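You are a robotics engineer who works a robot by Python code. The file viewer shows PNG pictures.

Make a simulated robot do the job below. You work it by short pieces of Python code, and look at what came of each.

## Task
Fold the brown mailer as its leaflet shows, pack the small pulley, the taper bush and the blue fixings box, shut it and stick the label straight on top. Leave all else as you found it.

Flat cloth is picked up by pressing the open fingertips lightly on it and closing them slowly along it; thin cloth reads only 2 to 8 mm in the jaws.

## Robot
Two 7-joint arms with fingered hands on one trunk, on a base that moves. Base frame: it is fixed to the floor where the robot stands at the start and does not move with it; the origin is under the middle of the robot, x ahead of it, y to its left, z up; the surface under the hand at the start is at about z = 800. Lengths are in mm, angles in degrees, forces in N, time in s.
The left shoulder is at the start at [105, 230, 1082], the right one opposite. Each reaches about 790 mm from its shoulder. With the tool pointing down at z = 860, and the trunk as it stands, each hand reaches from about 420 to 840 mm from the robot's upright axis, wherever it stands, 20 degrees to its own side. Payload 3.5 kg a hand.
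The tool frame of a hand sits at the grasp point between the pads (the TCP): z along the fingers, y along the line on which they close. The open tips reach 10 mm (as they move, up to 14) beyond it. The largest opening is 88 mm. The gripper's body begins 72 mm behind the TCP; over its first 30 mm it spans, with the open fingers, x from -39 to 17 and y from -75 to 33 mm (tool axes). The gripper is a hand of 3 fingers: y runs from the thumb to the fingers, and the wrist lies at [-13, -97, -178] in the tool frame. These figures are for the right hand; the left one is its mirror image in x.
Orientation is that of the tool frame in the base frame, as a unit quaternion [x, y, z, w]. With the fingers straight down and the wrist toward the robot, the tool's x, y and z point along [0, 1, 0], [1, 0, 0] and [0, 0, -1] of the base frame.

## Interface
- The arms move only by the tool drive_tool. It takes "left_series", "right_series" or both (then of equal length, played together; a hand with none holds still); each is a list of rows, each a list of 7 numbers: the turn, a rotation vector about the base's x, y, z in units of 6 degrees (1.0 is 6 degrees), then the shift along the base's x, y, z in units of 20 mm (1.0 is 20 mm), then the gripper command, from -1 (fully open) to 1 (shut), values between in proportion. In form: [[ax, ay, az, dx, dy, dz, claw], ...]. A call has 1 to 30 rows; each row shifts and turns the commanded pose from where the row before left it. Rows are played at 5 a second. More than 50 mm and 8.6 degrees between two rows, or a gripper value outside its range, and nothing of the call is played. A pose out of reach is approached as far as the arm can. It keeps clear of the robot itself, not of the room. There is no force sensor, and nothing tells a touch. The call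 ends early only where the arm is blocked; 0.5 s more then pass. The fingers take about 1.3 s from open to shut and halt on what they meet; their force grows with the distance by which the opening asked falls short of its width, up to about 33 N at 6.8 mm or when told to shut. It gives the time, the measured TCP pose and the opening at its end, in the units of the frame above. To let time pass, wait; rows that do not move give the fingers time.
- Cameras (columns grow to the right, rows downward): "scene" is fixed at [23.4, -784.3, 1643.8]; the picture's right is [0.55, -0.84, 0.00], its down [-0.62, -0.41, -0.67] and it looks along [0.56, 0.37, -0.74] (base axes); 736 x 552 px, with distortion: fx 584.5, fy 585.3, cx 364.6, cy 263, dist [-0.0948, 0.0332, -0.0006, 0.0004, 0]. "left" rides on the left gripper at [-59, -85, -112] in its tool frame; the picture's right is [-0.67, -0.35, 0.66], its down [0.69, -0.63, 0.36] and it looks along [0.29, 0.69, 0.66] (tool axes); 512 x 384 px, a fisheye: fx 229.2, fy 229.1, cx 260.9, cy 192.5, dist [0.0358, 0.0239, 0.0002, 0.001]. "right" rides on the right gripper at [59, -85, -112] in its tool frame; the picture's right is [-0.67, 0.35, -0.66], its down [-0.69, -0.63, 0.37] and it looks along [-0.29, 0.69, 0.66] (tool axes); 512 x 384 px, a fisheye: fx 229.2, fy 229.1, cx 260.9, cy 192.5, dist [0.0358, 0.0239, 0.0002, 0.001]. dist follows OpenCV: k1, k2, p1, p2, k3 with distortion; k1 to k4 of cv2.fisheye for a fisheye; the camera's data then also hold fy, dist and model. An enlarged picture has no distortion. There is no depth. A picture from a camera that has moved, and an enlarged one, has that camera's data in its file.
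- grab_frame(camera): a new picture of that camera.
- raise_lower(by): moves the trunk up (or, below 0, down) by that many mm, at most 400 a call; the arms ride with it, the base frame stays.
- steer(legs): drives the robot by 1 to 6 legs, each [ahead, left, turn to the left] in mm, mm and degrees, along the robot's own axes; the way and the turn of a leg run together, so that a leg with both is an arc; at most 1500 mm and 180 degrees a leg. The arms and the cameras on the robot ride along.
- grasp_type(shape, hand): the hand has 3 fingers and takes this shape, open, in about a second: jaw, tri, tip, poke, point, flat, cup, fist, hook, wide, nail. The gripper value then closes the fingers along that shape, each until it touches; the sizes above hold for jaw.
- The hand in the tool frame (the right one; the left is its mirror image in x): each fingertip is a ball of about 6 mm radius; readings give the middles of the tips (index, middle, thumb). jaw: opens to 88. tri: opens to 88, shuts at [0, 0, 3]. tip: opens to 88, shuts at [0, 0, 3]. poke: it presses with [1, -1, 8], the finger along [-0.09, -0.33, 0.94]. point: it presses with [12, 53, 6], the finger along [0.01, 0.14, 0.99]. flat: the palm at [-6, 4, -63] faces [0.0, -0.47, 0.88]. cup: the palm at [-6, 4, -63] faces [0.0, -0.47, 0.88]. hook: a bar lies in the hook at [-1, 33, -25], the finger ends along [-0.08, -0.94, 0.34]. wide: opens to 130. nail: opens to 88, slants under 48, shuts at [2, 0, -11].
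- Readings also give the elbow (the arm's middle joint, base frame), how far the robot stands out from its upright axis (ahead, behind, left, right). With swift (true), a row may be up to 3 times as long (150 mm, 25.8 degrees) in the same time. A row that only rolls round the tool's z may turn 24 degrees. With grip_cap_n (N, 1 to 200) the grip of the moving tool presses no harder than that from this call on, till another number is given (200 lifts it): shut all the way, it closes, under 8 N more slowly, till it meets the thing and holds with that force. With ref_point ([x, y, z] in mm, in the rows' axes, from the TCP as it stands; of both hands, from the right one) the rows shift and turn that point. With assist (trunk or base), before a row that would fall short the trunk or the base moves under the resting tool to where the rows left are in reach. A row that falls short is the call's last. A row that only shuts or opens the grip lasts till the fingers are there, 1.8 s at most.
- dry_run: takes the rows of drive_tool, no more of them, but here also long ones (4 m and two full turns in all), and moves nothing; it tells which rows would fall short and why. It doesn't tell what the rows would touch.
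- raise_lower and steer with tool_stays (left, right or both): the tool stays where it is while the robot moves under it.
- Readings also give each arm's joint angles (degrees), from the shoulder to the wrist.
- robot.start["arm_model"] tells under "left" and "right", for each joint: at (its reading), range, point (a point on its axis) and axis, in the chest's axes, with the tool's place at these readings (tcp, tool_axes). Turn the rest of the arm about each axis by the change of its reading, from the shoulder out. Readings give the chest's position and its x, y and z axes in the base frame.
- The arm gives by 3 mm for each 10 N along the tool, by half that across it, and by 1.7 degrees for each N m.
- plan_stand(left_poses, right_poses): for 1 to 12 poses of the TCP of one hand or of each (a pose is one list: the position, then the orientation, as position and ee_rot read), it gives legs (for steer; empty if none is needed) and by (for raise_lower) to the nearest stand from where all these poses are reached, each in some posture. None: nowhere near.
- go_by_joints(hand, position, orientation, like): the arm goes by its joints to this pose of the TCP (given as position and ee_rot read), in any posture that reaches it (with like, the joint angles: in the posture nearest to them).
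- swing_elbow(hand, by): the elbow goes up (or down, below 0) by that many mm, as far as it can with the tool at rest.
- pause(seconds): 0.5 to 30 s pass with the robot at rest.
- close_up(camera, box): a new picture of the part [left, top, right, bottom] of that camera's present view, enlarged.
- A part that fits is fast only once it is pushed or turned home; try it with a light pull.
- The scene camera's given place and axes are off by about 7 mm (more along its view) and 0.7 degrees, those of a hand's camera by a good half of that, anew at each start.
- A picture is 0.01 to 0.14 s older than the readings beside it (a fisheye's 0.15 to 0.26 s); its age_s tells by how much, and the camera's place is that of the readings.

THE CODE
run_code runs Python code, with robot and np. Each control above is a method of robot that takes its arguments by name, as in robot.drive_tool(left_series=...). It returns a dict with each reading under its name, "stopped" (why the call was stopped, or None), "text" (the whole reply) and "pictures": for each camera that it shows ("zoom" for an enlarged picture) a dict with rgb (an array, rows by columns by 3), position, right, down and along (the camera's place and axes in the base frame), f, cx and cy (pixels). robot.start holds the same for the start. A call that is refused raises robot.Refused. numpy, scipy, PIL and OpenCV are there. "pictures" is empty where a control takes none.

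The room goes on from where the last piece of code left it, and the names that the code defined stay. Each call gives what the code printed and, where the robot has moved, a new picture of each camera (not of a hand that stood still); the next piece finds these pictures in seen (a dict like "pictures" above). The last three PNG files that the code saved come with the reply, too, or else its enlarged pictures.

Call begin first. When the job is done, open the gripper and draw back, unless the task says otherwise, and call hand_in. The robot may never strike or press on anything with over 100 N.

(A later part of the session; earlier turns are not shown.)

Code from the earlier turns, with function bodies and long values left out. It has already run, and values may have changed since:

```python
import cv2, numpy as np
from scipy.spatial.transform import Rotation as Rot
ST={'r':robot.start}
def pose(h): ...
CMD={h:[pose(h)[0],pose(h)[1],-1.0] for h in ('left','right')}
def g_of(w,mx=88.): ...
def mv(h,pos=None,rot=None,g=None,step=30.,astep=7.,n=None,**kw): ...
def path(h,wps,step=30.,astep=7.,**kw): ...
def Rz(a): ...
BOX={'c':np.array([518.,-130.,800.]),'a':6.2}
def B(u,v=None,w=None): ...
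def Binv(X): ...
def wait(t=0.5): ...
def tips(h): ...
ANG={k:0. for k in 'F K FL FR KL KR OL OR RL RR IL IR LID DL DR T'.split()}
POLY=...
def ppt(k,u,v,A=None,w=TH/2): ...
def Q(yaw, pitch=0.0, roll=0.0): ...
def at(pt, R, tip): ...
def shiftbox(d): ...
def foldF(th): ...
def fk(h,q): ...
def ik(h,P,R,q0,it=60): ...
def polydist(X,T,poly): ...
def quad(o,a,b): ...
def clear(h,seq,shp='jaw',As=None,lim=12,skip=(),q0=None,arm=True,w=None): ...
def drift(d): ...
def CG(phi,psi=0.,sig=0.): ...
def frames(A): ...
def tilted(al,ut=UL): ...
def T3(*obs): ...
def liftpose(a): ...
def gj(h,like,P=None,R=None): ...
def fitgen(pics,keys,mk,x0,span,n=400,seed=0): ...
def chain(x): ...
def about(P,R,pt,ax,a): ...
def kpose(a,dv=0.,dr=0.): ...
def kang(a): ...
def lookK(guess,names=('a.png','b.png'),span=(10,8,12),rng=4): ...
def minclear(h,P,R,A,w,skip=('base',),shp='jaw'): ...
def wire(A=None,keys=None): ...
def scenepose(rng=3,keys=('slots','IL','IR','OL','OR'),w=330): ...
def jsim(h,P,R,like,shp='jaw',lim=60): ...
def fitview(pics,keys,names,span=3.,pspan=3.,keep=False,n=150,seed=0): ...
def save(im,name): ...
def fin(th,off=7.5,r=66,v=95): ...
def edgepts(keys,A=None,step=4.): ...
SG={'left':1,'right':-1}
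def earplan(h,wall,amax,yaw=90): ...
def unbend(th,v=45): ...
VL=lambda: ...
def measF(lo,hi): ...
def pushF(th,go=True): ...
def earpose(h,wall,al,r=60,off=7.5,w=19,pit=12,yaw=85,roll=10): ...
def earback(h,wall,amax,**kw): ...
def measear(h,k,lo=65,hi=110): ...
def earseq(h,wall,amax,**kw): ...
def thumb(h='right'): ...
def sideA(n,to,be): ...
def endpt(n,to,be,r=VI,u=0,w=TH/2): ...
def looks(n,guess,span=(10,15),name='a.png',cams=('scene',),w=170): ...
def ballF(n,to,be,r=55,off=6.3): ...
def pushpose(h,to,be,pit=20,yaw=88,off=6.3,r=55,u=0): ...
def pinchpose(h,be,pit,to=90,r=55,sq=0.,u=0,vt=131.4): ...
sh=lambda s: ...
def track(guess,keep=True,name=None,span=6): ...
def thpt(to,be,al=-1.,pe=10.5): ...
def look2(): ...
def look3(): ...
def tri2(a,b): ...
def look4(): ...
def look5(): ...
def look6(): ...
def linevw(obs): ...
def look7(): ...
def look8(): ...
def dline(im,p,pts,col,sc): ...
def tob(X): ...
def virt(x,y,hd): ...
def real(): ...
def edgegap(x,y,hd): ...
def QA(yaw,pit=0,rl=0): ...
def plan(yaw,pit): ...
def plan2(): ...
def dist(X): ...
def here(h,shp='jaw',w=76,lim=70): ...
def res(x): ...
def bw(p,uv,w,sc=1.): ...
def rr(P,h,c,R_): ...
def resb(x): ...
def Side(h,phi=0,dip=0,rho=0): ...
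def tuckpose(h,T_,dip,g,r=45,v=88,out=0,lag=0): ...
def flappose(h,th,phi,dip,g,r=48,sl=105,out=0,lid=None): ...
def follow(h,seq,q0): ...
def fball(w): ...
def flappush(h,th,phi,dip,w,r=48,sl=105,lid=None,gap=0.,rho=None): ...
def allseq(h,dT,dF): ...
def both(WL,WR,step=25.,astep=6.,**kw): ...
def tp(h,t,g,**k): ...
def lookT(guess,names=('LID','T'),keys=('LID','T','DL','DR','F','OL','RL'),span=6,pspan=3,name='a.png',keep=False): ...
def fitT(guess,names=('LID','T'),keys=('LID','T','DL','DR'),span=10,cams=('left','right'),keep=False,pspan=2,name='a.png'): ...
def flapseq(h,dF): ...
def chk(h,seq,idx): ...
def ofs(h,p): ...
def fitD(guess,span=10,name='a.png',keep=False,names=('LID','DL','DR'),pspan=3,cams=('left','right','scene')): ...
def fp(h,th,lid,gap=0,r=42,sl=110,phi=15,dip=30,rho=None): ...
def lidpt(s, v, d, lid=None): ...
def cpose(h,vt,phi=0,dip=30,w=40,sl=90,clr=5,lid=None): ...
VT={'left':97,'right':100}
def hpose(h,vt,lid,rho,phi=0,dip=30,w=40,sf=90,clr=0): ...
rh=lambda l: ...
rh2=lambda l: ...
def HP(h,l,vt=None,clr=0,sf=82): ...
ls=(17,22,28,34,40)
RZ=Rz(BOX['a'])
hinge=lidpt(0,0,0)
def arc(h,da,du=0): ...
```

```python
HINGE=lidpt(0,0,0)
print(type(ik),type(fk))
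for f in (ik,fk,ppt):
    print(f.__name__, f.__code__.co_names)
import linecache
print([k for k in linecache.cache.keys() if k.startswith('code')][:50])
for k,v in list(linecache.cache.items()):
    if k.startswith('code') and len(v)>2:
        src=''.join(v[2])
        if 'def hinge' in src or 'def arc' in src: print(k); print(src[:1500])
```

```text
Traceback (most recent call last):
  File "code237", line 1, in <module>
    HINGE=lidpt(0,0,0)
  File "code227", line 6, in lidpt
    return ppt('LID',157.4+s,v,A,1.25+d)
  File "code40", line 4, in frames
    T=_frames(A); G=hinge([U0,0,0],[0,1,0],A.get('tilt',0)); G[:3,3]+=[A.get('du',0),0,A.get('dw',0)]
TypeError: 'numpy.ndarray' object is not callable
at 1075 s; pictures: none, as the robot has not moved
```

```python
import linecache
found=False
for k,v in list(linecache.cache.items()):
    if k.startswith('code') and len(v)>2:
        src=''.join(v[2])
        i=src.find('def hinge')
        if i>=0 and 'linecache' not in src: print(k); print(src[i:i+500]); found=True
def hinge(p,ax,a):
    ax=np.array(ax,float); ax=ax/np.linalg.norm(ax); p=np.array(p,float)
    T=np.eye(4); T[:3,:3]=Rot.from_rotvec(np.radians(a)*ax).as_matrix(); T[:3,3]=p-T[:3,:3]@p; return T
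print(lidpt(0,0,0), lidpt(90,0,0,-5.3), '(expected 80.56 0 79.44; 90.44 0 168.89)')
for h in SG: print(h, np.round(fk(h,ST['r'][h+'_joint angles'])[0],1), np.round(pose(h)[0],1))
```

```text
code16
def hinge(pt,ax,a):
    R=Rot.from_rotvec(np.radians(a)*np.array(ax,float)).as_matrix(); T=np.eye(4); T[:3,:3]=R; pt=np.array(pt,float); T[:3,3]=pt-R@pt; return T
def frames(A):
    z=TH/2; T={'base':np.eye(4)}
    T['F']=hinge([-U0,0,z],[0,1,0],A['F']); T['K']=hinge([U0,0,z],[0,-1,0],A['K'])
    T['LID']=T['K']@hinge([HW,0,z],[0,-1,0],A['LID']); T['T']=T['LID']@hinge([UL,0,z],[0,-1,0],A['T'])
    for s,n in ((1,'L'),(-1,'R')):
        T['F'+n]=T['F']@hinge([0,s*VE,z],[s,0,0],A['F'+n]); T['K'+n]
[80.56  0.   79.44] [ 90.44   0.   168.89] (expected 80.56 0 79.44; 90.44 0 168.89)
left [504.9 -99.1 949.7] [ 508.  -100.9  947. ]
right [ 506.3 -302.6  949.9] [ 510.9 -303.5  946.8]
at 1075 s; pictures: none, as the robot has not moved
```

```python
HINGE=lidpt(0,0,0)
def larc(h,da,du=0):
    P,R=about(CMD[h][0],CMD[h][1],HINGE,[0,-1,0],da); return (P+RZ.apply([du,0,0]),R,CMD[h][2])
for h in SG:
    print(np.round([Binv(t) for t in tips(h)]).tolist())
    das=(5,10,15,20,25,29); seq=[larc(h,d) for d in das]
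    chk(h,[tuple(CMD[h])]+seq,[1,3,5,6])
    clear(h,seq,As=[{**ANG,'DL':113,'DR':113,'LID':28.5+d} for d in das],lim=25)
    print(np.round(Binv(seq[-1][0])))
```

```text
[[43.0, 95.0, 160.0], [48.0, 102.0, 148.0], [-8.0, 97.0, 135.0]]
left 0.1 22 [[37, 50, -20, 122, 59, -32, 68], [31, 48, -21, 122, 51, -20, 57], [28, 49, -25, 120, 45, -4, 45], [28, 49, -27, 118, 42, 2, 42]] [[183, 244, 874], [160, 240, 856], [147, 242, 851], [144, 243, 851]] min elbow z 851
left 6 rows; ik err 0.0 q [ 28  49 -27 118  42   2  42] | middletip/LID -3.5@5, indextip/LID -2.5@0, thumb/RL -0.1@5, thumb/IL -0.1@5, thumbtip/DL 0.8@0, thumbtip/RL 0.9@5, thumbtip/IL 0.9@5, middletip/DL 1.7@5, thumb/FL 3.3@5, thumb/OL 3.6@5, index/LID 3.8@5, thumbtip/FL 4.3@5, index/DL 4.8@5, indextip/DL 5.6@0, thumbtip/OL 5.9@5, middle/LID 6.3@0, middle/DL 6.3@0, thumb/DL 15.2@0
[ -5. 100. 108.]
[[46.0, -96.0, 159.0], [52.0, -105.0, 148.0], [-6.0, -101.0, 135.0]]
right 0.1 18 [[29, 48, -12, 126, 58, -36, 69], [24, 46, -13, 126, 51, -24, 56], [21, 47, -18, 124, 45, -8, 44], [20, 48, -20, 122, 42, -1, 40]] [[193, -648, 857], [168, -645, 842], [153, -649, 839], [151, -651, 841]] min elbow z 839
right 6 rows; ik err 0.0 q [ 20  48 -20 122  42  -1  40] | middletip/LID -3.3@5, indextip/LID -2.3@0, thumb/RR -0.6@5, thumb/IR -0.6@5, middletip/DR -0.2@0, thumbtip/RR 0.4@5, thumbtip/IR 0.4@5, thumb/OR 2.7@5, thumbtip/DR 3.5@0, thumbtip/OR 3.7@5, index/LID 4.0@5, indextip/DR 4.1@5, index/DR 4.2@5, thumb/FR 4.9@5, thumbtip/FR 5.9@5, middle/LID 7.2@5, middle/DR 7.2@5, forearm/table 12.7@5, thumb/DR 17.9@0
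[  -5. -103.  108.]
at 1075 s; pictures: none, as the robot has not moved
```

```python
das=(4,8,12,16,20,22)
WL=[larc('left',d,d*0.3) for d in das]; WR=[larc('right',d,d*0.3) for d in das]
WL+=[larc('left',22,25)]; WR+=[larc('right',22,25)]
both(WL,WR,step=4,astep=3)
shiftbox([20,0,0])
A=fitD({'DL':113,'DR':113,'LID':50,'T':57},span=10,names=('LID','DL','DR','T'),pspan=8)
```

```text
left pos [ 513.8 -100.3  919.9] err [-0.3  0.3  1.3] rot err [ 0.2  0.4 -0. ] w 35.9 j [ 34  50 -26 116  48  -7  49] elb [170 245 866]
right pos [ 513.1 -305.4  918.4] err [-1.9 -1.5 -0.3] rot err [-0.1  0.2  0. ] w 45.0 j [ 26  48 -18 121  47 -11  48] elb [ 176 -647  849]
view fit: shift [-28.2   0.    1.4] turn 1.62 {'LID': 33.0, 'DL': 118.0, 'DR': 132.9, 'T': 59.5} score 1400
at 1078 s; pictures: scene, right, left, a.png
```

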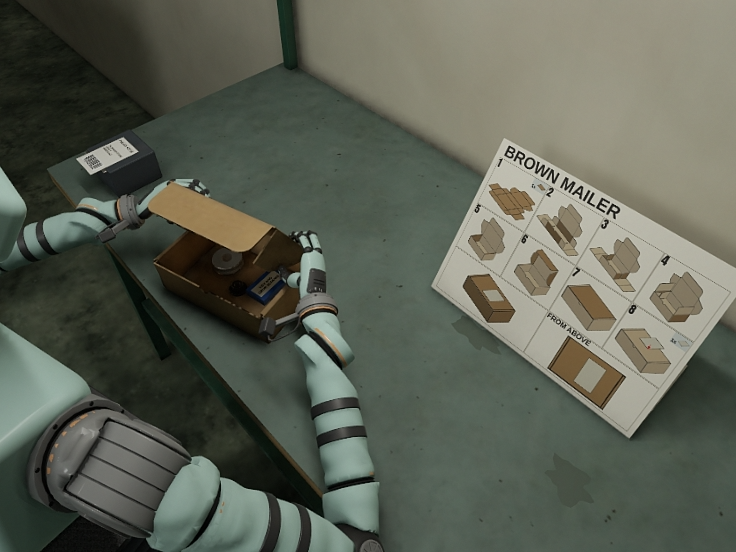

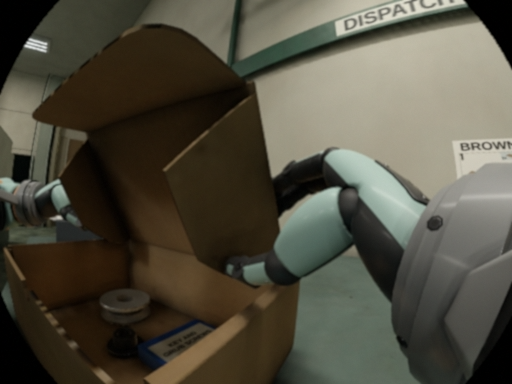

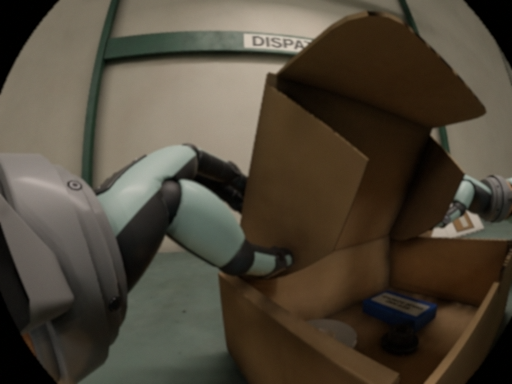

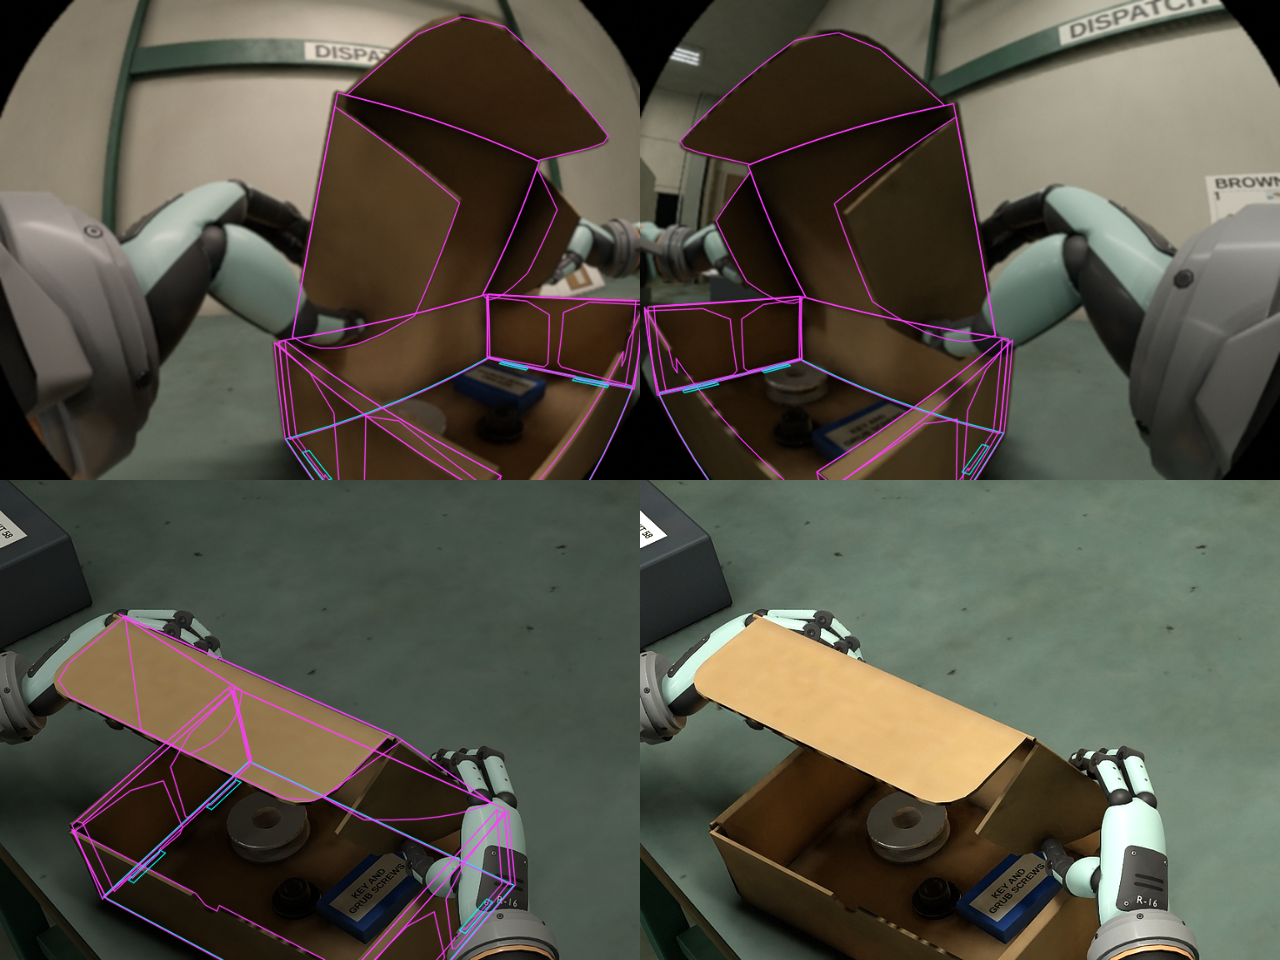

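```python
shiftbox([-28.2,0,1.0]); RZ=Rz(BOX['a']); ANG.update(LID=33); HINGE=lidpt(0,0,0)
for h in SG: print(np.round([Binv(t) for t in tips(h)]).tolist())
W={}
for h in SG:
    s=SG[h]; P0,R0,g0=CMD[h]
    w1=(P0+RZ.apply([-2,s*3,14]),R0,g0)
    seq=[w1]
    for l,rho,sf,vt in ((25,32,66,VT[h]+2),(12,18,76,VT[h]+3),(0,5,82,VT[h]+4)):
        seq.append(hpose(h,vt,l,rho,w=45,sf=sf,clr=0))
    seq.append(hpose(h,150,-4,0,w=45,sf=86,clr=4))
    W[h]=seq; print([np.round(Binv(p[0])).tolist() for p in seq], np.round(Binv(P0)))
    chk(h,[tuple(CMD[h])]+seq,[1,3,5])
both(W['left'],W['right'],step=6,astep=3)
A=fitD({'DL':86,'DR':87,'LID':0,'T':60},span=10,names=('LID','DL','DR','T'),pspan=6)
```

```text
[[49.0, 94.0, 137.0], [56.0, 101.0, 128.0], [15.0, 98.0, 102.0]]
[[47.0, -100.0, 141.0], [56.0, -108.0, 131.0], [9.0, -103.0, 97.0]]
[[32.0, 103.0, 132.0], [38.0, 101.0, 125.0], [47.0, 102.0, 144.0], [61.0, 103.0, 156.0], [71.0, 152.0, 161.0]] [ 34. 100. 118.]
left 0.4 26 [[34, 50, -25, 117, 49, -8, 49], [42, 51, -22, 117, 66, -39, 74], [52, 61, -23, 107, 96, -50, 74]] [[171, 244, 869], [206, 242, 892], [223, 267, 954]] min elbow z 864
[[29.0, -107.0, 132.0], [38.0, -106.0, 125.0], [47.0, -107.0, 144.0], [61.0, -108.0, 156.0], [71.0, -154.0, 161.0]] [  31. -104.  118.]
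right 0.4 23 [[26, 49, -17, 121, 48, -12, 49], [37, 54, -17, 120, 67, -39, 73], [46, 65, -18, 109, 97, -50, 74]] [[179, -651, 854], [224, -659, 894], [243, -682, 956]] min elbow z 851
left pos [548.8 -46.6 963.5] err [-0.7  0.7  2. ] rot err [ 0.  -0.2  0.2] w 45.0 j [ 52  63 -23 108  97 -49  75] elb [222 272 960]
right pos [ 556.  -352.5  962.1] err [0.1 1.1 0.6] rot err [ 0.3 -0.  -0.2] w 45.6 j [ 45  65 -17 111  96 -50  76] elb [ 242 -680  955]
view fit: shift [ 8.9 -0.7 -1.2] turn 1.06 {'LID': 15.8, 'DL': 90.0, 'DR': 86.4, 'T': 59.1} score 1635
at 1084 s; pictures: scene, right, left, a.png
```

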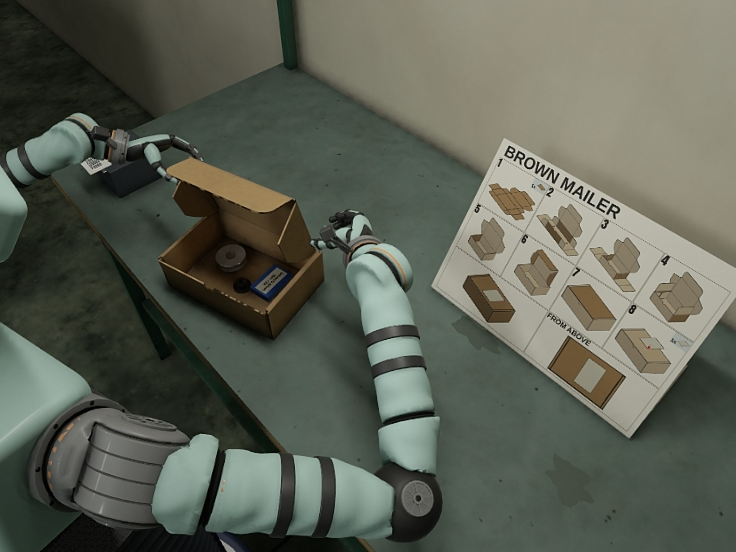

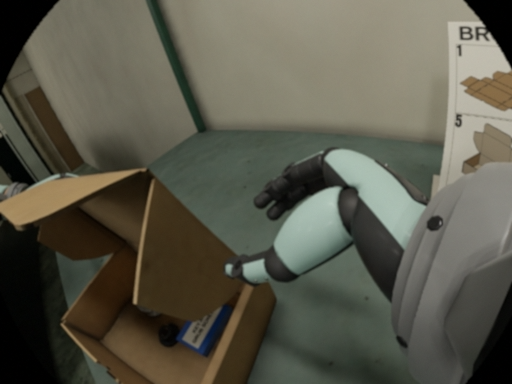

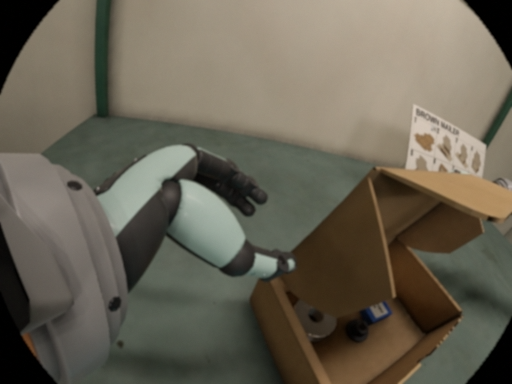

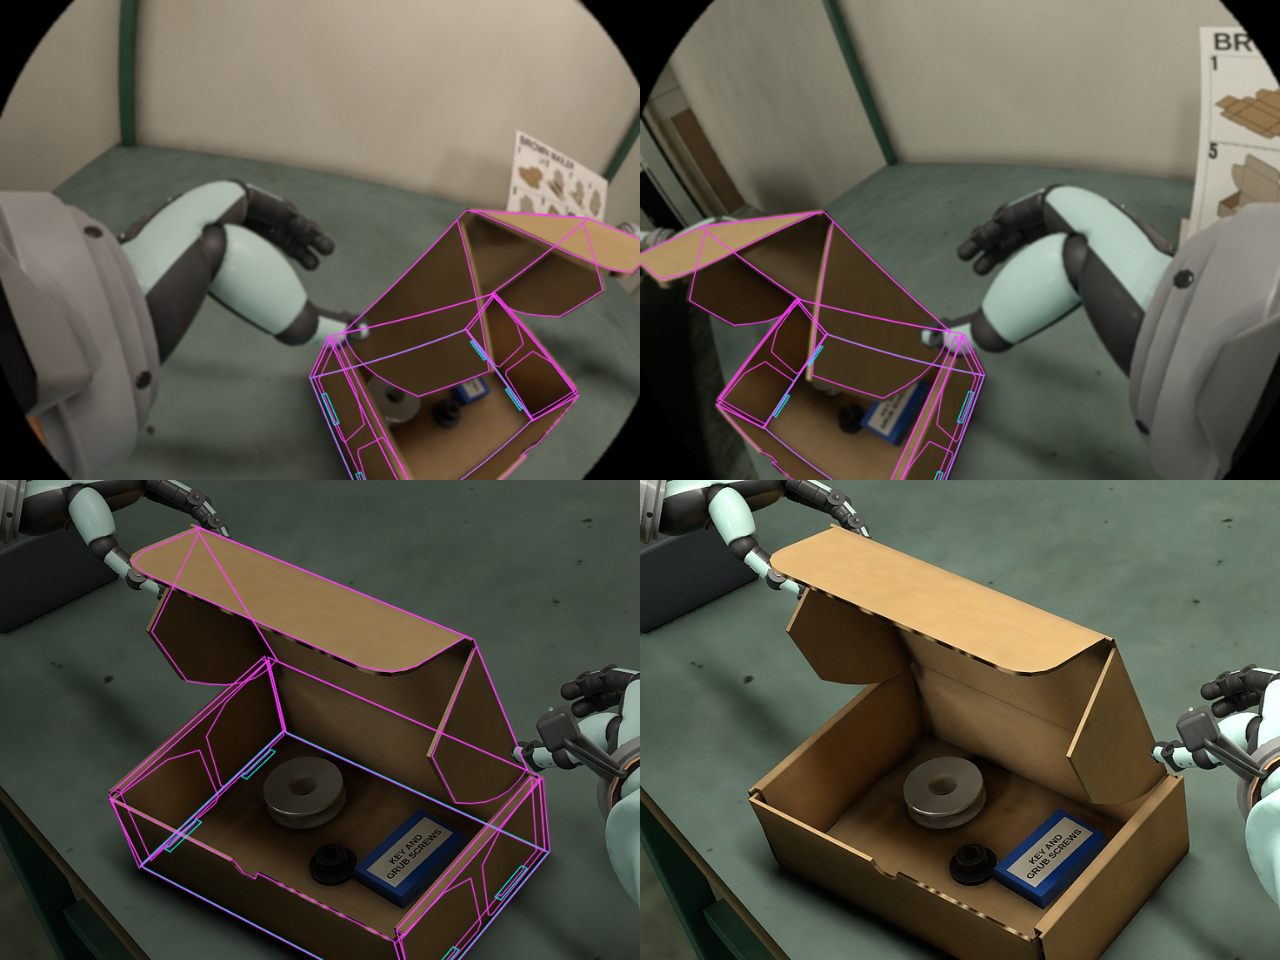

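```python
shiftbox([8.9,-0.7,1.0]); RZ=Rz(BOX['a']); ANG.update(LID=15.8,DL=89,DR=86.5,T=59); print(BOX)
def lidtouch(h,lid,R_,s=135,v=0,w=0,clr=0):
    m=1 if h=='right' else -1; hw=w/2+6.2
    bs=[np.array([5*m,hw,2.5]),np.array([-9*m,hw,3.]),np.array([0,-hw,2.5])]
    n=RZ.apply(lidpt(0,0,0,lid)-lidpt(0,0,1,lid)); k=int(np.argmin([R_.apply(f)@n for f in bs]))
    P=at(lidpt(s,0,-7.25-clr,lid),R_,bs[k]); P=P+RZ.apply([0,v-Binv(P)[1],0])
    return (P,R_,g_of(w) if w>0 else 1.)
h='left'
for yaw,pitch in ((-85,0),(-85,15),(-70,15)):
    R_=Q(yaw,pitch); ls=(16,30,45,60,70)
    up=(B(np.array([85,150,290.])),Q(yaw,40),1.)
    seq=[(CMD[h][0]+RZ.apply([0,30,50]),CMD[h][1],1.),up,(B(np.array([80,10,280.])),R_,1.),lidtouch(h,16,R_,clr=20,v=10)]+[lidtouch(h,l,R_,v=10) for l in ls]
    seq+=[(B(np.array([30,20,220.])),R_,g_of(60)),(B(np.array([95,30,150.])),R_,g_of(60)),(B(np.array([93,30,52.])),R_,g_of(60))]
    print(yaw,pitch); chk(h,[tuple(CMD[h])]+seq,[2,4,9,12])
    As=[{**ANG}]*4+[{**ANG,'LID':l} for l in ls]+[{**ANG,'LID':52}]*3
    clear(h,seq,As=As,lim=15)
```

```text
{'c': array([ 491.06, -201.41,  800.4 ]), 'a': np.float64(2.19691048485508)}
-85 0
left 0.4 19 [[78, 44, -9, 70, 145, -99, -17], [99, 31, -40, 64, 127, -106, 1], [82, 40, -42, 104, 116, -94, 18], [80, 28, -39, 65, 112, -93, -15]] [[326, 176, 1000], [369, 74, 1071], [342, 142, 998], [351, 88, 969]] min elbow z 956
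left 12 rows; ik err 0.4 q [ 80  28 -39  65 112 -93 -15] | indextip/LID -0.9@7, thumb/LID 0.3@11, thumb/K 0.3@11, thumbtip/K 1.7@11, index/LID 2.5@4, thumbtip/LID 2.5@8, index/K 2.6@11, indextip/K 3.6@11, index/T 4.1@4, middletip/LID 4.2@8, indextip/T 5.3@4, thumb/T 7.2@4, thumbtip/T 8.2@4, middle/LID 14.0@8
-85 15
left 0.4 19 [[78, 44, -9, 70, 145, -99, -17], [89, 33, -31, 72, 124, -95, -6], [70, 40, -32, 109, 112, -84, 9], [72, 28, -30, 69, 114, -86, -25]] [[326, 176, 1000], [360, 101, 1025], [315, 164, 947], [332, 105, 932]] min elbow z 932
left 12 rows; ik err 0.4 q [ 72  28 -30  69 114 -86 -25] | thumb/LID -2.3@11, thumb/K -2.3@11, indextip/LID -2.0@6, thumbtip/K 1.6@11, index/LID 2.1@4, index/K 2.2@11, thumbtip/LID 2.4@7, indextip/K 3.2@11, index/T 3.7@4, middletip/LID 4.8@8, indextip/T 5.2@4, thumb/T 6.3@4, thumbtip/T 7.9@4, camera/LID 12.3@11, camera/DL 12.3@11
-70 15
left 0.3 27 [[71, 49, -9, 86, 128, -79, -10], [88, 39, -36, 84, 112, -82, 11], [72, 46, -39, 117, 96, -74, 28], [70, 35, -37, 81, 101, -70, -9]] [[301, 206, 982], [352, 131, 1030], [312, 186, 970], [321, 137, 932]] min elbow z 932
left 12 rows; ik err 0.3 q [ 70  35 -37  81 101 -70  -9] | camera/DL -11.7@11, camera/LID -10.2@11, thumb/LID -9.1@11, thumb/K -7.9@11, thumbtip/K -7.6@11, indextip/LID -2.4@4, thumb/T 0.7@4, index/LID 1.4@4, thumbtip/LID 1.6@4, thumbtip/T 1.8@4, index/T 2.1@4, indextip/T 2.9@4, middletip/LID 5.3@8, index/K 10.8@11, indextip/K 12.5@11
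at 1084 s; pictures: none, as the robot has not moved
```

```python
h='left'; RL_=Q(-85,12)
cr=CMD['right']; mv('right',cr[0]+RZ.apply([-10,-35,0]))
path(h,[(CMD[h][0]+RZ.apply([0,30,50]),CMD[h][1],1.),(B(np.array([85,150,290.])),Q(-85,40),1.),(B(np.array([80,10,280.])),RL_,1.),lidtouch(h,16,RL_,s=138,clr=15,v=5)],step=25)
print(np.round([Binv(t) for t in tips(h)]).tolist())
A=fitD({},span=6,names=('LID','DL','DR','T'),pspan=3)
```

```text
right pos [ 546.4 -389.4  962.5] err [-0.8 -0.5  1. ] rot err [ 0.3 -0.  -0.2] w 45.6 j [ 39  69 -11 110 104 -50  68] elb [ 217 -704  963]
left pos [ 559.8 -193.9 1021.2] err [-1.8 -0.2  1.1] rot err [-0.1 -0.3 -0. ] w 0.2 j [ 90  33 -31  75 124 -97  -1] elb [ 362   99 1030]
[[65.0, 10.0, 220.0], [79.0, 4.0, 218.0], [71.0, -0.0, 224.0]]
view fit: shift [-1.1 -0.9  0.2] turn 0.1 {'LID': 15.8, 'DL': 89.5, 'DR': 88.1, 'T': 59.5} score 1567
at 1091 s; pictures: scene, right, left, a.png
```

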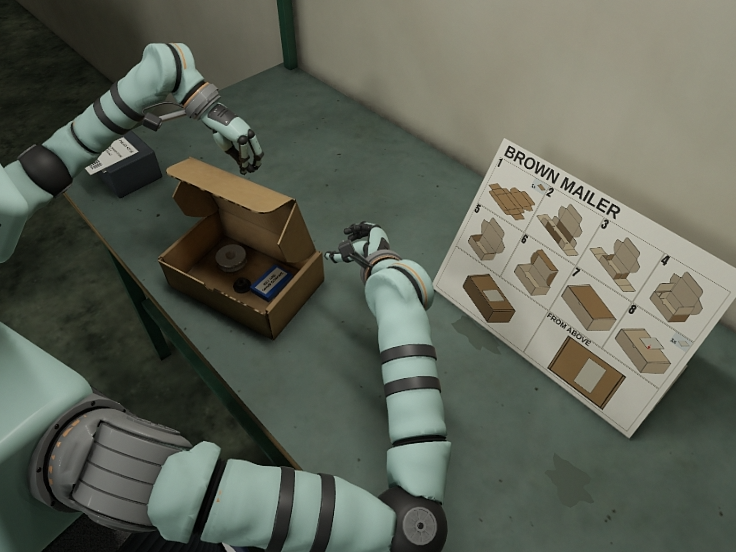

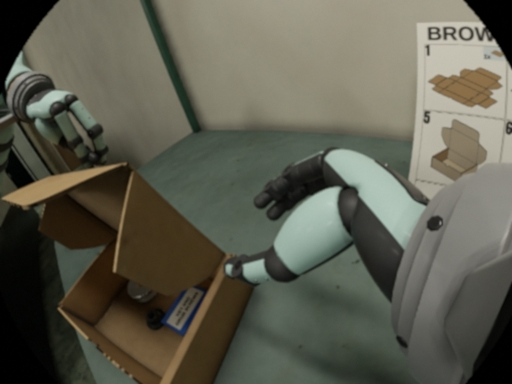

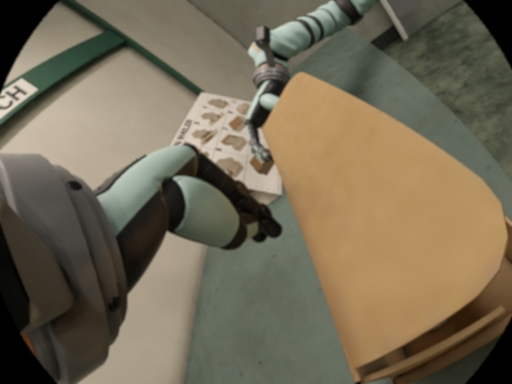

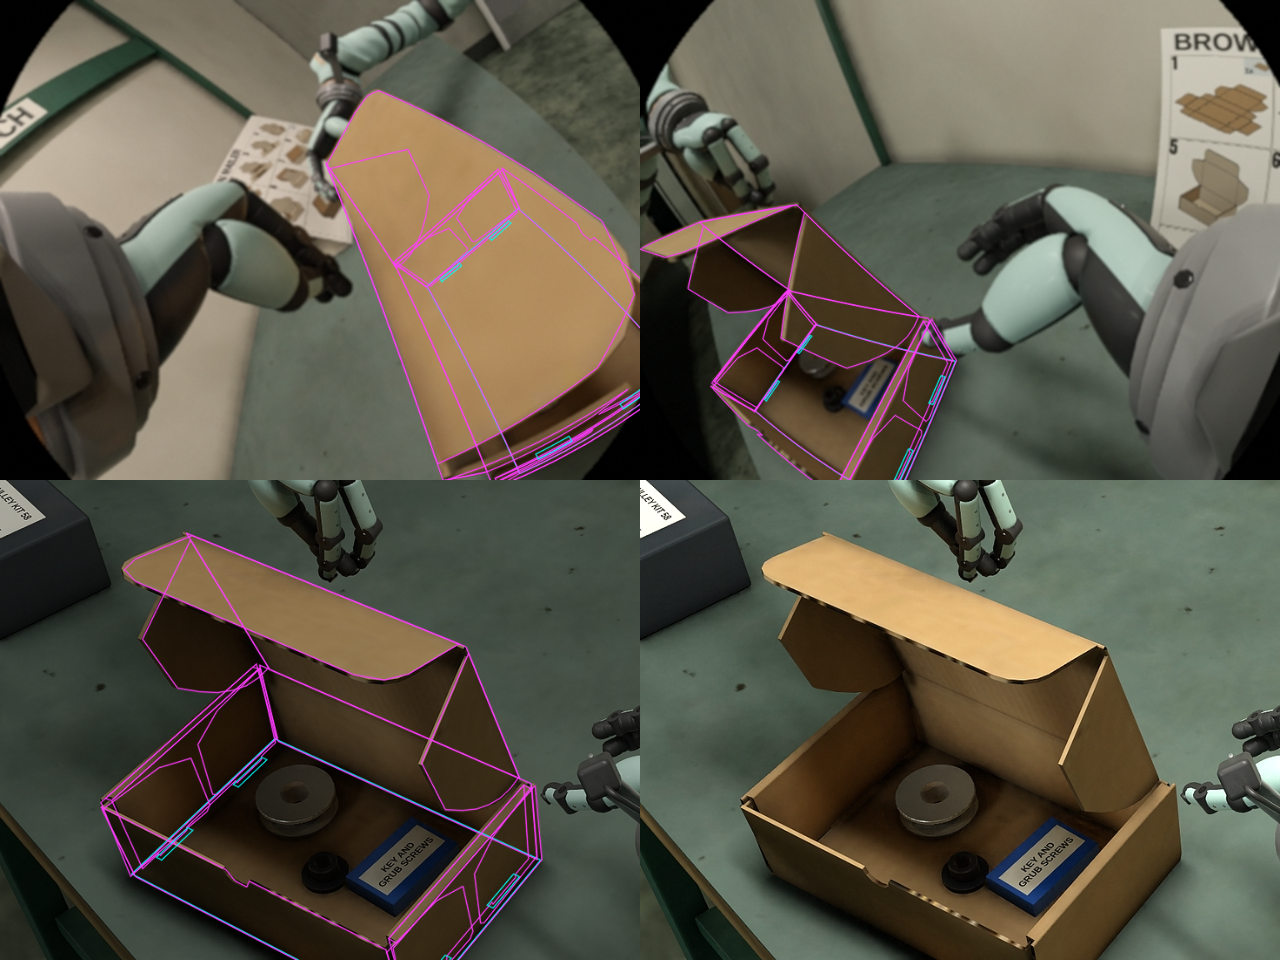

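```python
shiftbox([-0.8,-0.7,0.1]); RZ=Rz(BOX['a'])
path('left',[lidtouch('left',l,RL_,s=s_,v=-3) for l,s_ in ((16,138),(22,136),(28,134),(34,132),(40,131),(46,130))],step=6)
A=fitD({'LID':44},span=8,names=('LID','DL','DR','T'),pspan=5)
```

```text
left pos [ 488.7 -204.5  979.3] err [0.1 0.7 1.3] rot err [-0.1 -0.3 -0. ] w 0.2 j [ 79  36 -32  98 117 -91   9] elb [340 131 987]
view fit: shift [-1.3  0.6 -0.8] turn -0.32 {'LID': 44.7, 'DL': 95.1, 'DR': 86.8, 'T': 59.2} score 1343
at 1095 s; pictures: scene, left, a.png
```

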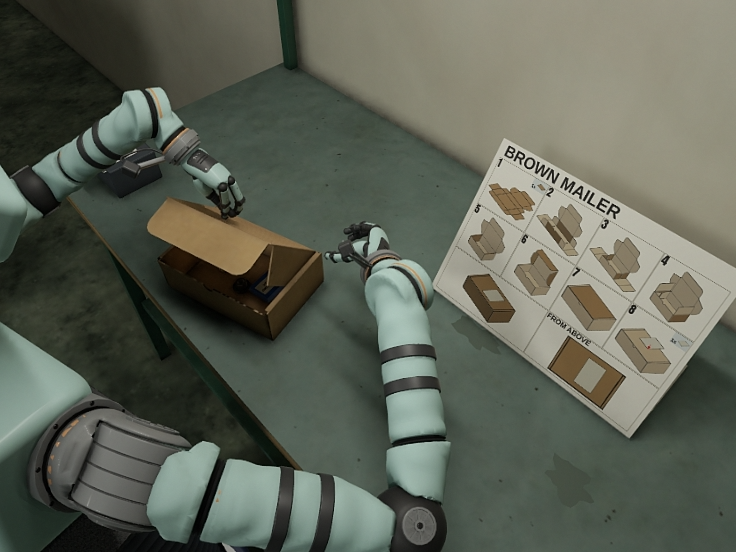

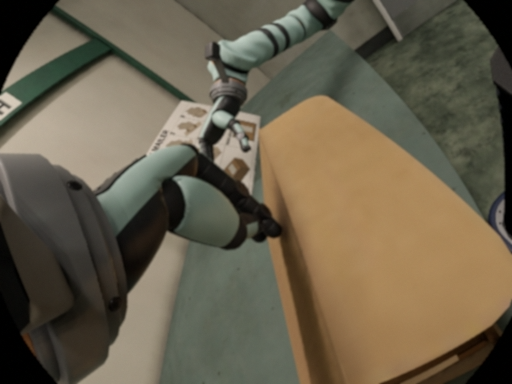

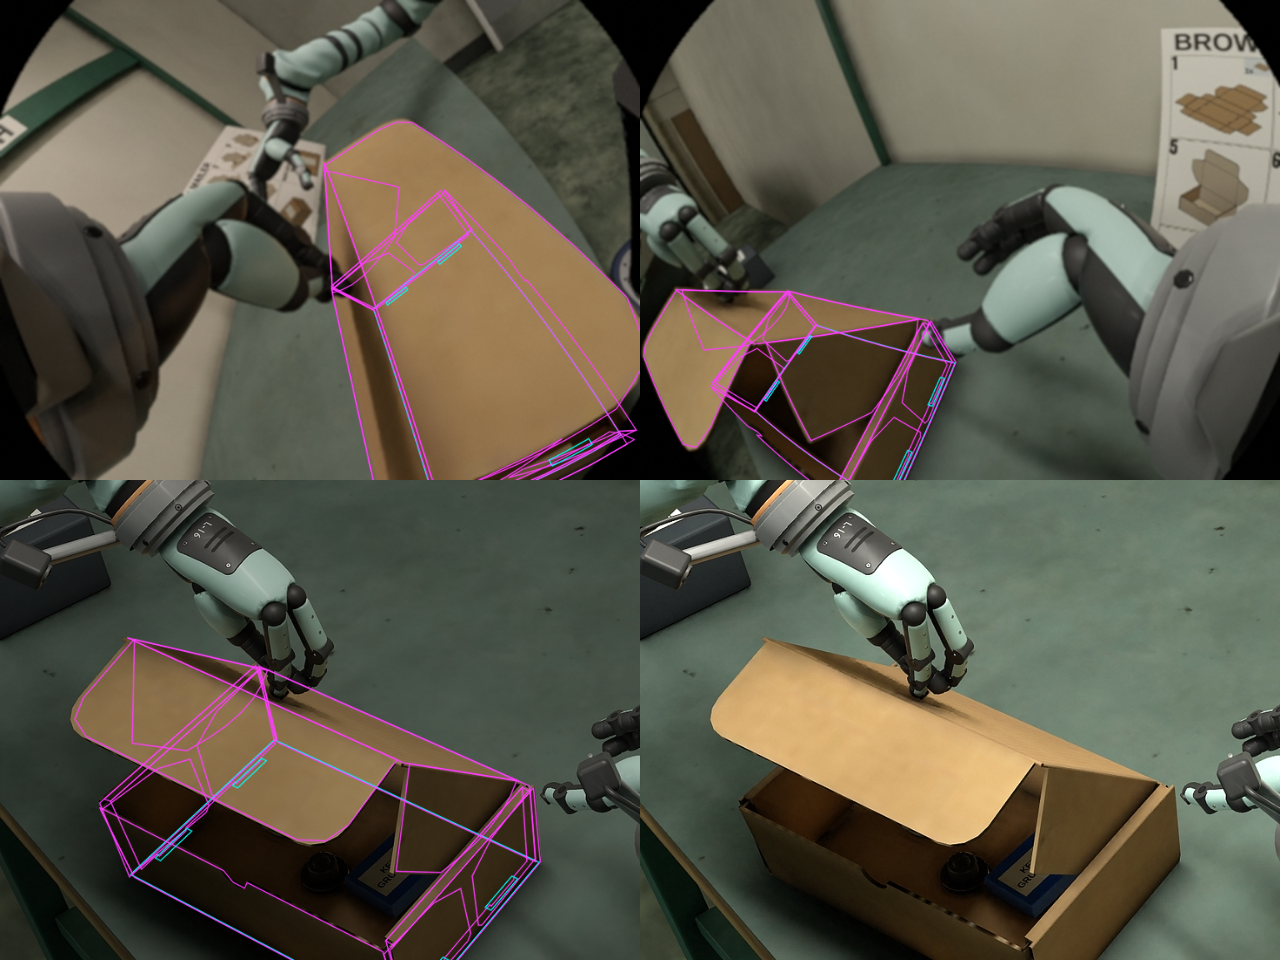

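```python
shiftbox([-0.8,0.3,-0.2]); RZ=Rz(BOX['a'])
path('left',[lidtouch('left',l,RL_,s=130,v=-3) for l in (52,58,64,68)],step=6)
A=fitD({'LID':66},span=6,names=('LID','T'),pspan=3,name='b.png')
path('left',[lidtouch('left',l,RL_,s=130,v=-3) for l in (60,52,44,36)],step=8)
wait(1.0)
A=fitD({'LID':48},span=10,names=('LID','T'),pspan=3)
```

```text
left pos [ 454.8 -208.1  944. ] err [ 1.  -1.9  3. ] rot err [-0.1 -0.3 -0.1] w 0.2 j [ 73  38 -34 108 111 -88  12] elb [326 148 956]
view fit: shift [-10.4  -1.8   0.7] turn -1.37 {'LID': 64.8, 'T': 59.3} score 1065
left pos [ 505.5 -204.6  992. ] err [-0.4 -0.3  0.4] rot err [ 0.2 -0.2 -0. ] w 0.2 j [ 82  36 -32  92 119 -92   7] elb [348 122 999]
view fit: shift [-10.   -1.5   0.3] turn -1.42 {'LID': 40.6, 'T': 59.7} score 1383
at 1101 s; pictures: scene, left, b.png, a.png
```

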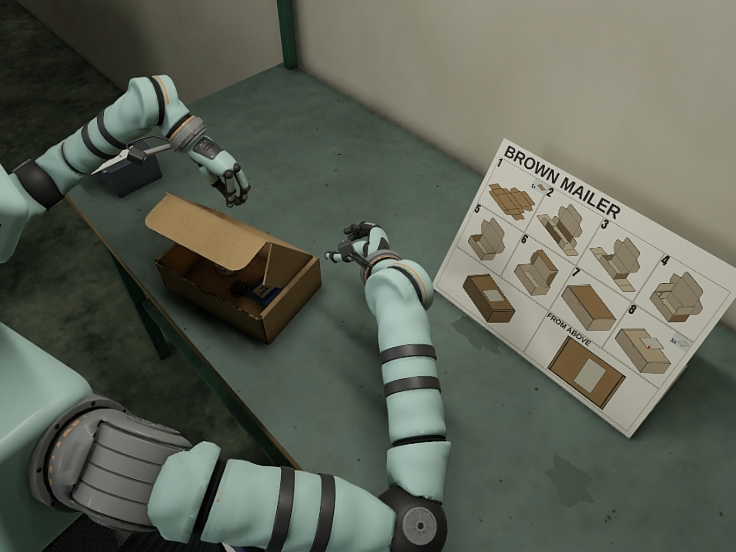

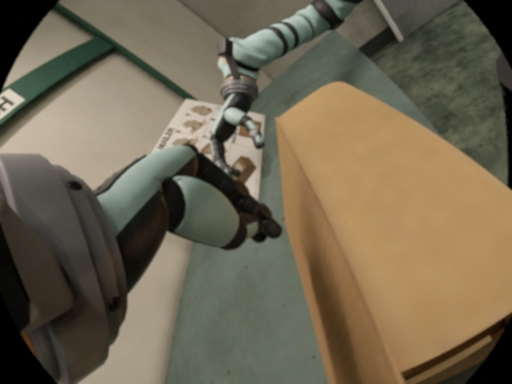

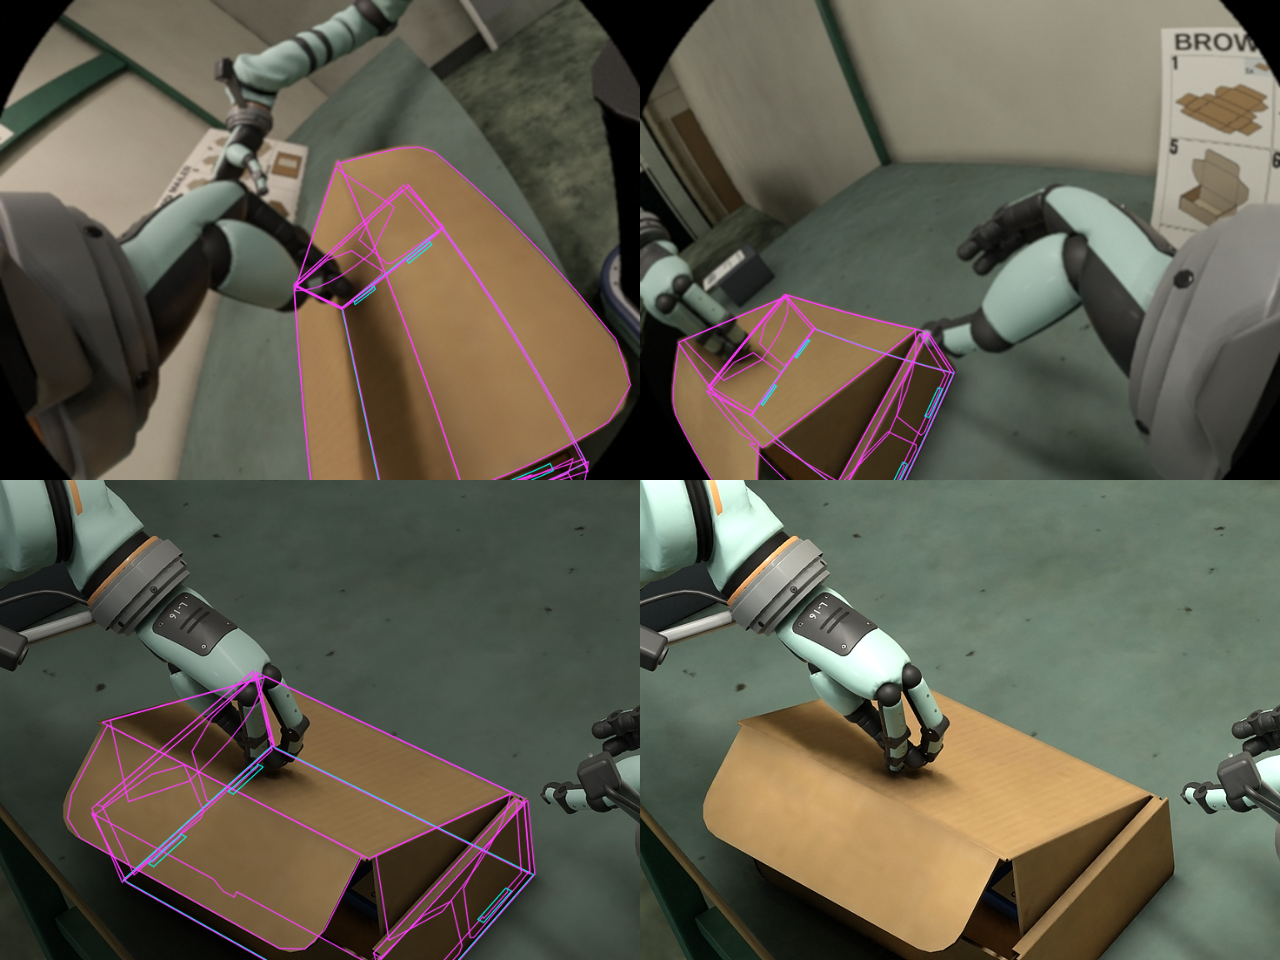

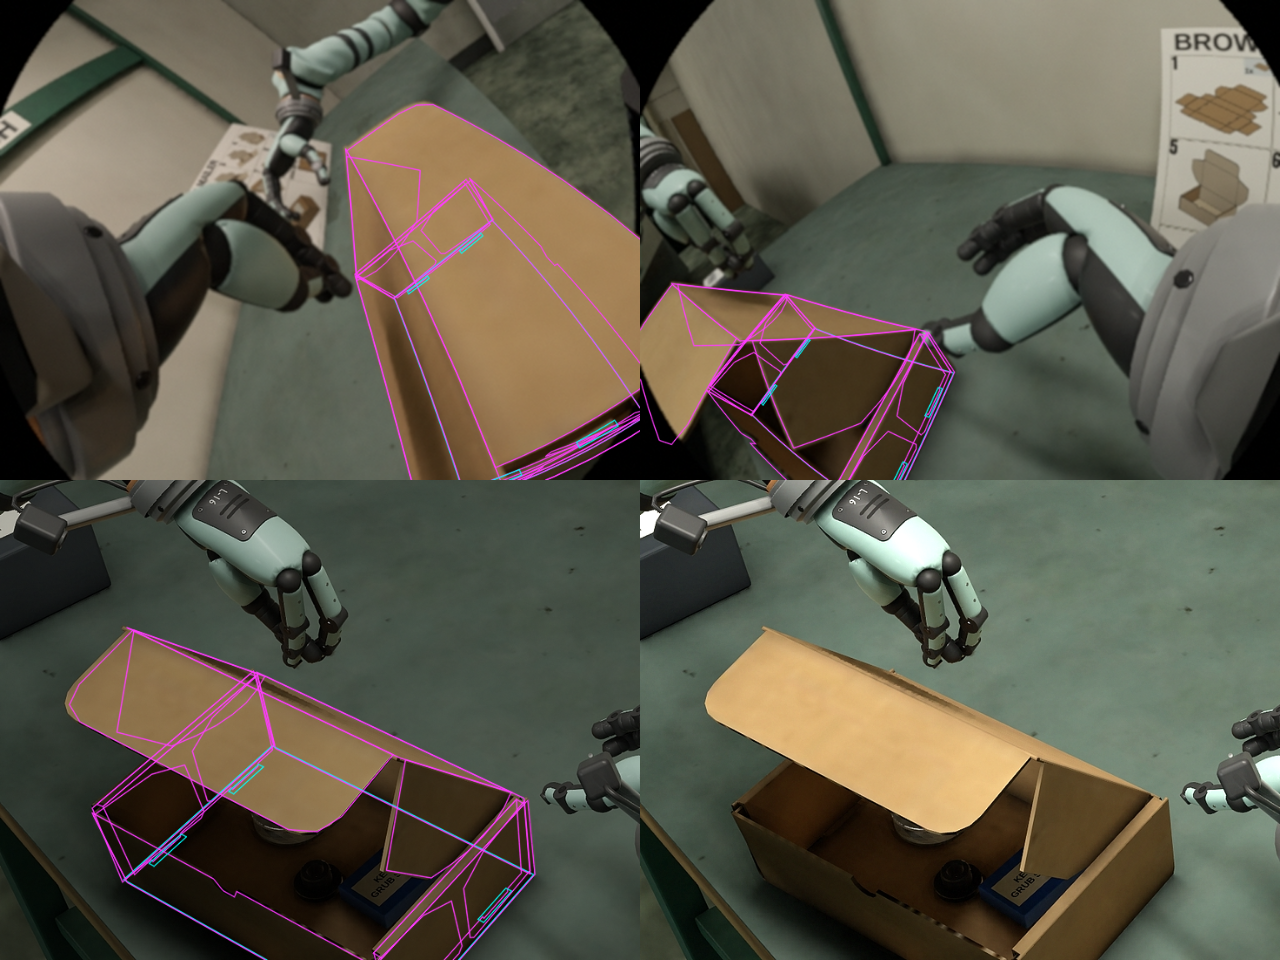

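```python
shiftbox([-10.2,-1.6,-1.4]); RZ=Rz(BOX['a']); ANG.update(LID=40.6,DL=88,DR=87,T=59.5); print(BOX)
from scipy.optimize import brentq
def corner(lid,T_,D=66.,ratio=0.85,v=0.,back=0.,roll=0.):
    A={**ANG,'LID':lid,'T':T_}
    def balls(r): return ppt('T',312.3+r,v,A,-6),ppt('LID',312.3-r*ratio,v,A,-6)
    r=brentq(lambda r: np.linalg.norm(balls(r)[1]-balls(r)[0])-D,5,90); t,f=balls(r); d=f-t
    p=np.degrees(np.arctan2(d[2],d[0])); R_=Q(0,p)
    return (at((t+f)/2,R_,[0,0,2.6])-R_.apply([0,0,back]),R_,g_of(D-12.4)),p,r
for l,T_ in ((40.6,59.5),(48,65),(53,80),(55,95),(56,104),(62,104),(66,104),(70,103)):
    ps,p,r=corner(l,T_); A={**ANG,'LID':l,'T':T_}
    print(l,T_,'pitch',round(p,1),'r',round(r,1),'tcp',np.round(Binv(ps[0])),'tip',np.round(ppt('T',384,0,A,0),1),'thumb',np.round(ppt('T',312.3+r,0,A,-6)))
print('wall top inner',ppt('F',-157.2,0,ANG,2.5), np.round(POLY['F'],1).tolist())
st=[(40.6,59.5),(48,65),(53,80),(55,95),(56,104),(62,104),(66,104),(70,103)]
h='right'
pre=[(CMD[h][0]+RZ.apply([-20,-10,70]),CMD[h][1],g_of(53.6)),(B(np.array([-20,-130,280.])),Q(40,20),g_of(53.6)),corner(40.6,59.5,back=50)[0]]
seq=pre+[corner(l,T_)[0] for l,T_ in st]
chk(h,[tuple(CMD[h])]+seq,[1,2,3,4,7,11])
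clear(h,seq,As=[ANG]*3+[{**ANG,'LID':l,'T':T_} for l,T_ in st],lim=15)
```

```text
{'c': array([ 479.34, -203.84,  800.4 ]), 'a': np.float64(0.69691048485508)}
40.6 59.5 pitch -18.3 r 36.6 tcp [-23.   0. 192.] tip [-89.2   0.  188.7] thumb [-55.   0. 200.]
48 65 pitch -7.9 r 37.3 tcp [-37.  -0. 176.] tip [-99.7   0.  159.4] thumb [-70.   0. 178.]
53 80 pitch 5.3 r 39.9 tcp [-43.  -0. 159.] tip [-95.6   0.  127.8] thumb [-76.   0. 153.]
55 95 pitch 15.7 r 44.1 tcp [-43.  -0. 148.] tip [-82.8   0.  109.7] thumb [-74.   0. 136.]
56 104 pitch 21.9 r 47.7 tcp [-41.   0. 141.] tip [-73.2   0.  101.8] thumb [-70.   0. 126.]
62 104 pitch 27.9 r 47.7 tcp [-46.   0. 128.] tip [-74.7   0.   85.6] thumb [-74.   0. 110.]
66 104 pitch 31.9 r 47.7 tcp [-49.   0. 119.] tip [-74.7   0.   74.8] thumb [-76.   0.  99.]
70 103 pitch 35.3 r 47.3 tcp [-52.  -0. 110.] tip [-75.3   0.   64.1] thumb [-78.   0.  89.]
wall top inner [-82.71   0.    79.18] [[-79.2, -120.6], [-157.4, -120.6], [-157.4, -10.0], [-148.0, -5.0], [-148.0, 5.0], [-157.4, 10.0], [-157.4, 120.6], [-79.2, 120.6]]
right 30.9 1 [[42, 77, -7, 113, 113, -54, 73], [76, 78, -22, 129, 104, -80, 58], [120, 45, -70, 95, 133, -118, 118], [115, 45, -71, 102, 127, -114, 122], [118, 43, -85, 130, 94, -120, 157], [91, 34, -80, 136, 85, -163, 171]] [[214, -714, 1004], [272, -684, 1081], [369, -491, 1184], [376, -499, 1160], [377, -485, 1164], [388, -481, 1014]] min elbow z 959
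right 11 rows; ik err 30.9 q [  91   34  -80  136   85 -163  171] | indextip/LID -0.7@10, middletip/LID -0.6@6, thumbtip/T 0.0@3, thumbtip/F 7.4@10, index/LID 9.5@7, thumb/T 12.7@7, middle/LID 13.1@9
at 1101 s; pictures: none, as the robot has not moved
```

```python
def corner(lid,T_,D=66.,ratio=0.85,v=0.,back=0.,tilt=0.,yaw=0.,h='right',dp=0.):
    A={**ANG,'LID':lid,'T':T_}; s=SG[h]; m=1 if h=='right' else -1
    def balls(r): return ppt('T',312.3+r,v,A,-6),ppt('LID',312.3-r*ratio,v,A,-6)
    De=D*np.cos(np.radians(yaw))
    r=brentq(lambda r: np.linalg.norm(balls(r)[1]-balls(r)[0])-De,5,90); t,f=balls(r); d=f-t
    p=np.degrees(np.arctan2(d[2],d[0]))
    R_=Side(h,0,90,0)   # fingers down, y along u
    R_=RZ*Rot.from_euler('y',-p,degrees=True)*Rz(-s*yaw)*Rot.from_euler('x',-s*tilt,degrees=True)*RZ.inv()*R_
    tb=np.array([0,-D/2,2.5]); P=at(t,R_,tb)
    # let the nearer finger ball just touch the lid
    n=RZ.apply(lidpt(0,0,0,lid)-lidpt(0,0,1,lid)); fb=[np.array([5*m,D/2,2.5]),np.array([-9*m,D/2,3.])]
    gap=min((P+R_.apply(b)-B(f))@n for b in fb)
    et=RZ.apply(ppt('T',313.3,0,A)-ppt('T',312.3,0,A)); P=P+et*(-gap/(et@n))
    return (P-R_.apply([0,0,back]),R_,g_of(D-12.4)),p,r
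print(np.round(Side('right',0,90,0).as_matrix(),2), np.round(corner(56,104,tilt=30,yaw=20)[0][1].as_matrix(),2))
h='right'
for v in (0,-40):
  for tilt in (20,40,55):
    for yaw in (0,20):
        kw=dict(v=v,tilt=tilt,yaw=yaw,D=66/np.cos(np.radians(yaw)))
        c0=corner(40.6,59.5,back=50,**kw)[0]
        pre=[(CMD[h][0]+RZ.apply([-20,-10,70]),CMD[h][1],c0[2]),c0]
        seq=pre+[corner(l,T_,**kw)[0] for l,T_ in st]
        print(v,tilt,yaw,end=' '); chk(h,[tuple(CMD[h])]+seq,[3,10])
```

```text
[[-0.01  1.   -0.  ]
 [ 1.    0.01  0.  ]
 [ 0.    0.   -1.  ]] [[-0.47  0.87  0.16]
 [ 0.81  0.35  0.47]
 [ 0.35  0.35 -0.87]]
0 20 0 right 0.9 1 [[101, 52, -57, 111, 115, -102, 125], [86, 45, -82, 143, 43, -127, 157]] [[371, -553, 1108], [372, -542, 1008]] min elbow z 959
0 20 20 right 0.2 2 [[94, 51, -51, 107, 117, -93, 98], [74, 48, -66, 142, 36, -100, 115]] [[372, -556, 1077], [349, -573, 971]] min elbow z 959
0 40 0 right 4.6 1 [[88, 58, -48, 119, 102, -85, 127], [47, 45, -50, 143, 11, -79, 116]] [[351, -599, 1062], [266, -604, 870]] min elbow z 870
0 40 20 right 0.2 5 [[82, 54, -43, 110, 113, -77, 96], [52, 50, -45, 139, 32, -64, 91]] [[353, -592, 1030], [284, -617, 903]] min elbow z 903
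0 55 0 right 0.4 4 [[76, 60, -42, 124, 90, -71, 130], [39, 50, -46, 139, -2, -50, 119]] [[330, -624, 1023], [234, -633, 869]] min elbow z 869
0 55 20 right 0.1 11 [[72, 55, -38, 112, 110, -64, 94], [42, 48, -35, 133, 42, -42, 72]] [[333, -611, 993], [247, -625, 871]] min elbow z 871
-40 20 0 right 19.7 1 [[97, 59, -54, 115, 117, -102, 122], [14, -15, -24, 143, 8, -87, 36]] [[355, -588, 1102], [82, -353, 763]] min elbow z 760
-40 20 20 right 12.1 1 [[91, 57, -48, 110, 120, -94, 95], [32, 15, -24, 143, 35, -101, 56]] [[356, -590, 1073], [199, -488, 776]] min elbow z 776
-40 40 0 right 17.3 1 [[83, 65, -44, 121, 106, -83, 121], [14, -3, -12, 143, 35, -76, 41]] [[328, -631, 1060], [90, -421, 749]] min elbow z 749
-40 40 20 right 0.2 3 [[77, 60, -40, 112, 117, -78, 91], [43, 54, -35, 141, 37, -58, 82]] [[333, -622, 1029], [247, -649, 899]] min elbow z 899
-40 55 0 right 0.4 2 [[71, 67, -37, 126, 95, -68, 123], [29, 52, -34, 140, 3, -41, 108]] [[303, -656, 1026], [189, -657, 863]] min elbow z 863
-40 55 20 right 0.4 10 [[67, 60, -34, 113, 116, -65, 88], [35, 52, -27, 134, 53, -38, 61]] [[312, -638, 993], [216, -652, 875]] min elbow z 875
at 1101 s; pictures: none, as the robot has not moved
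```

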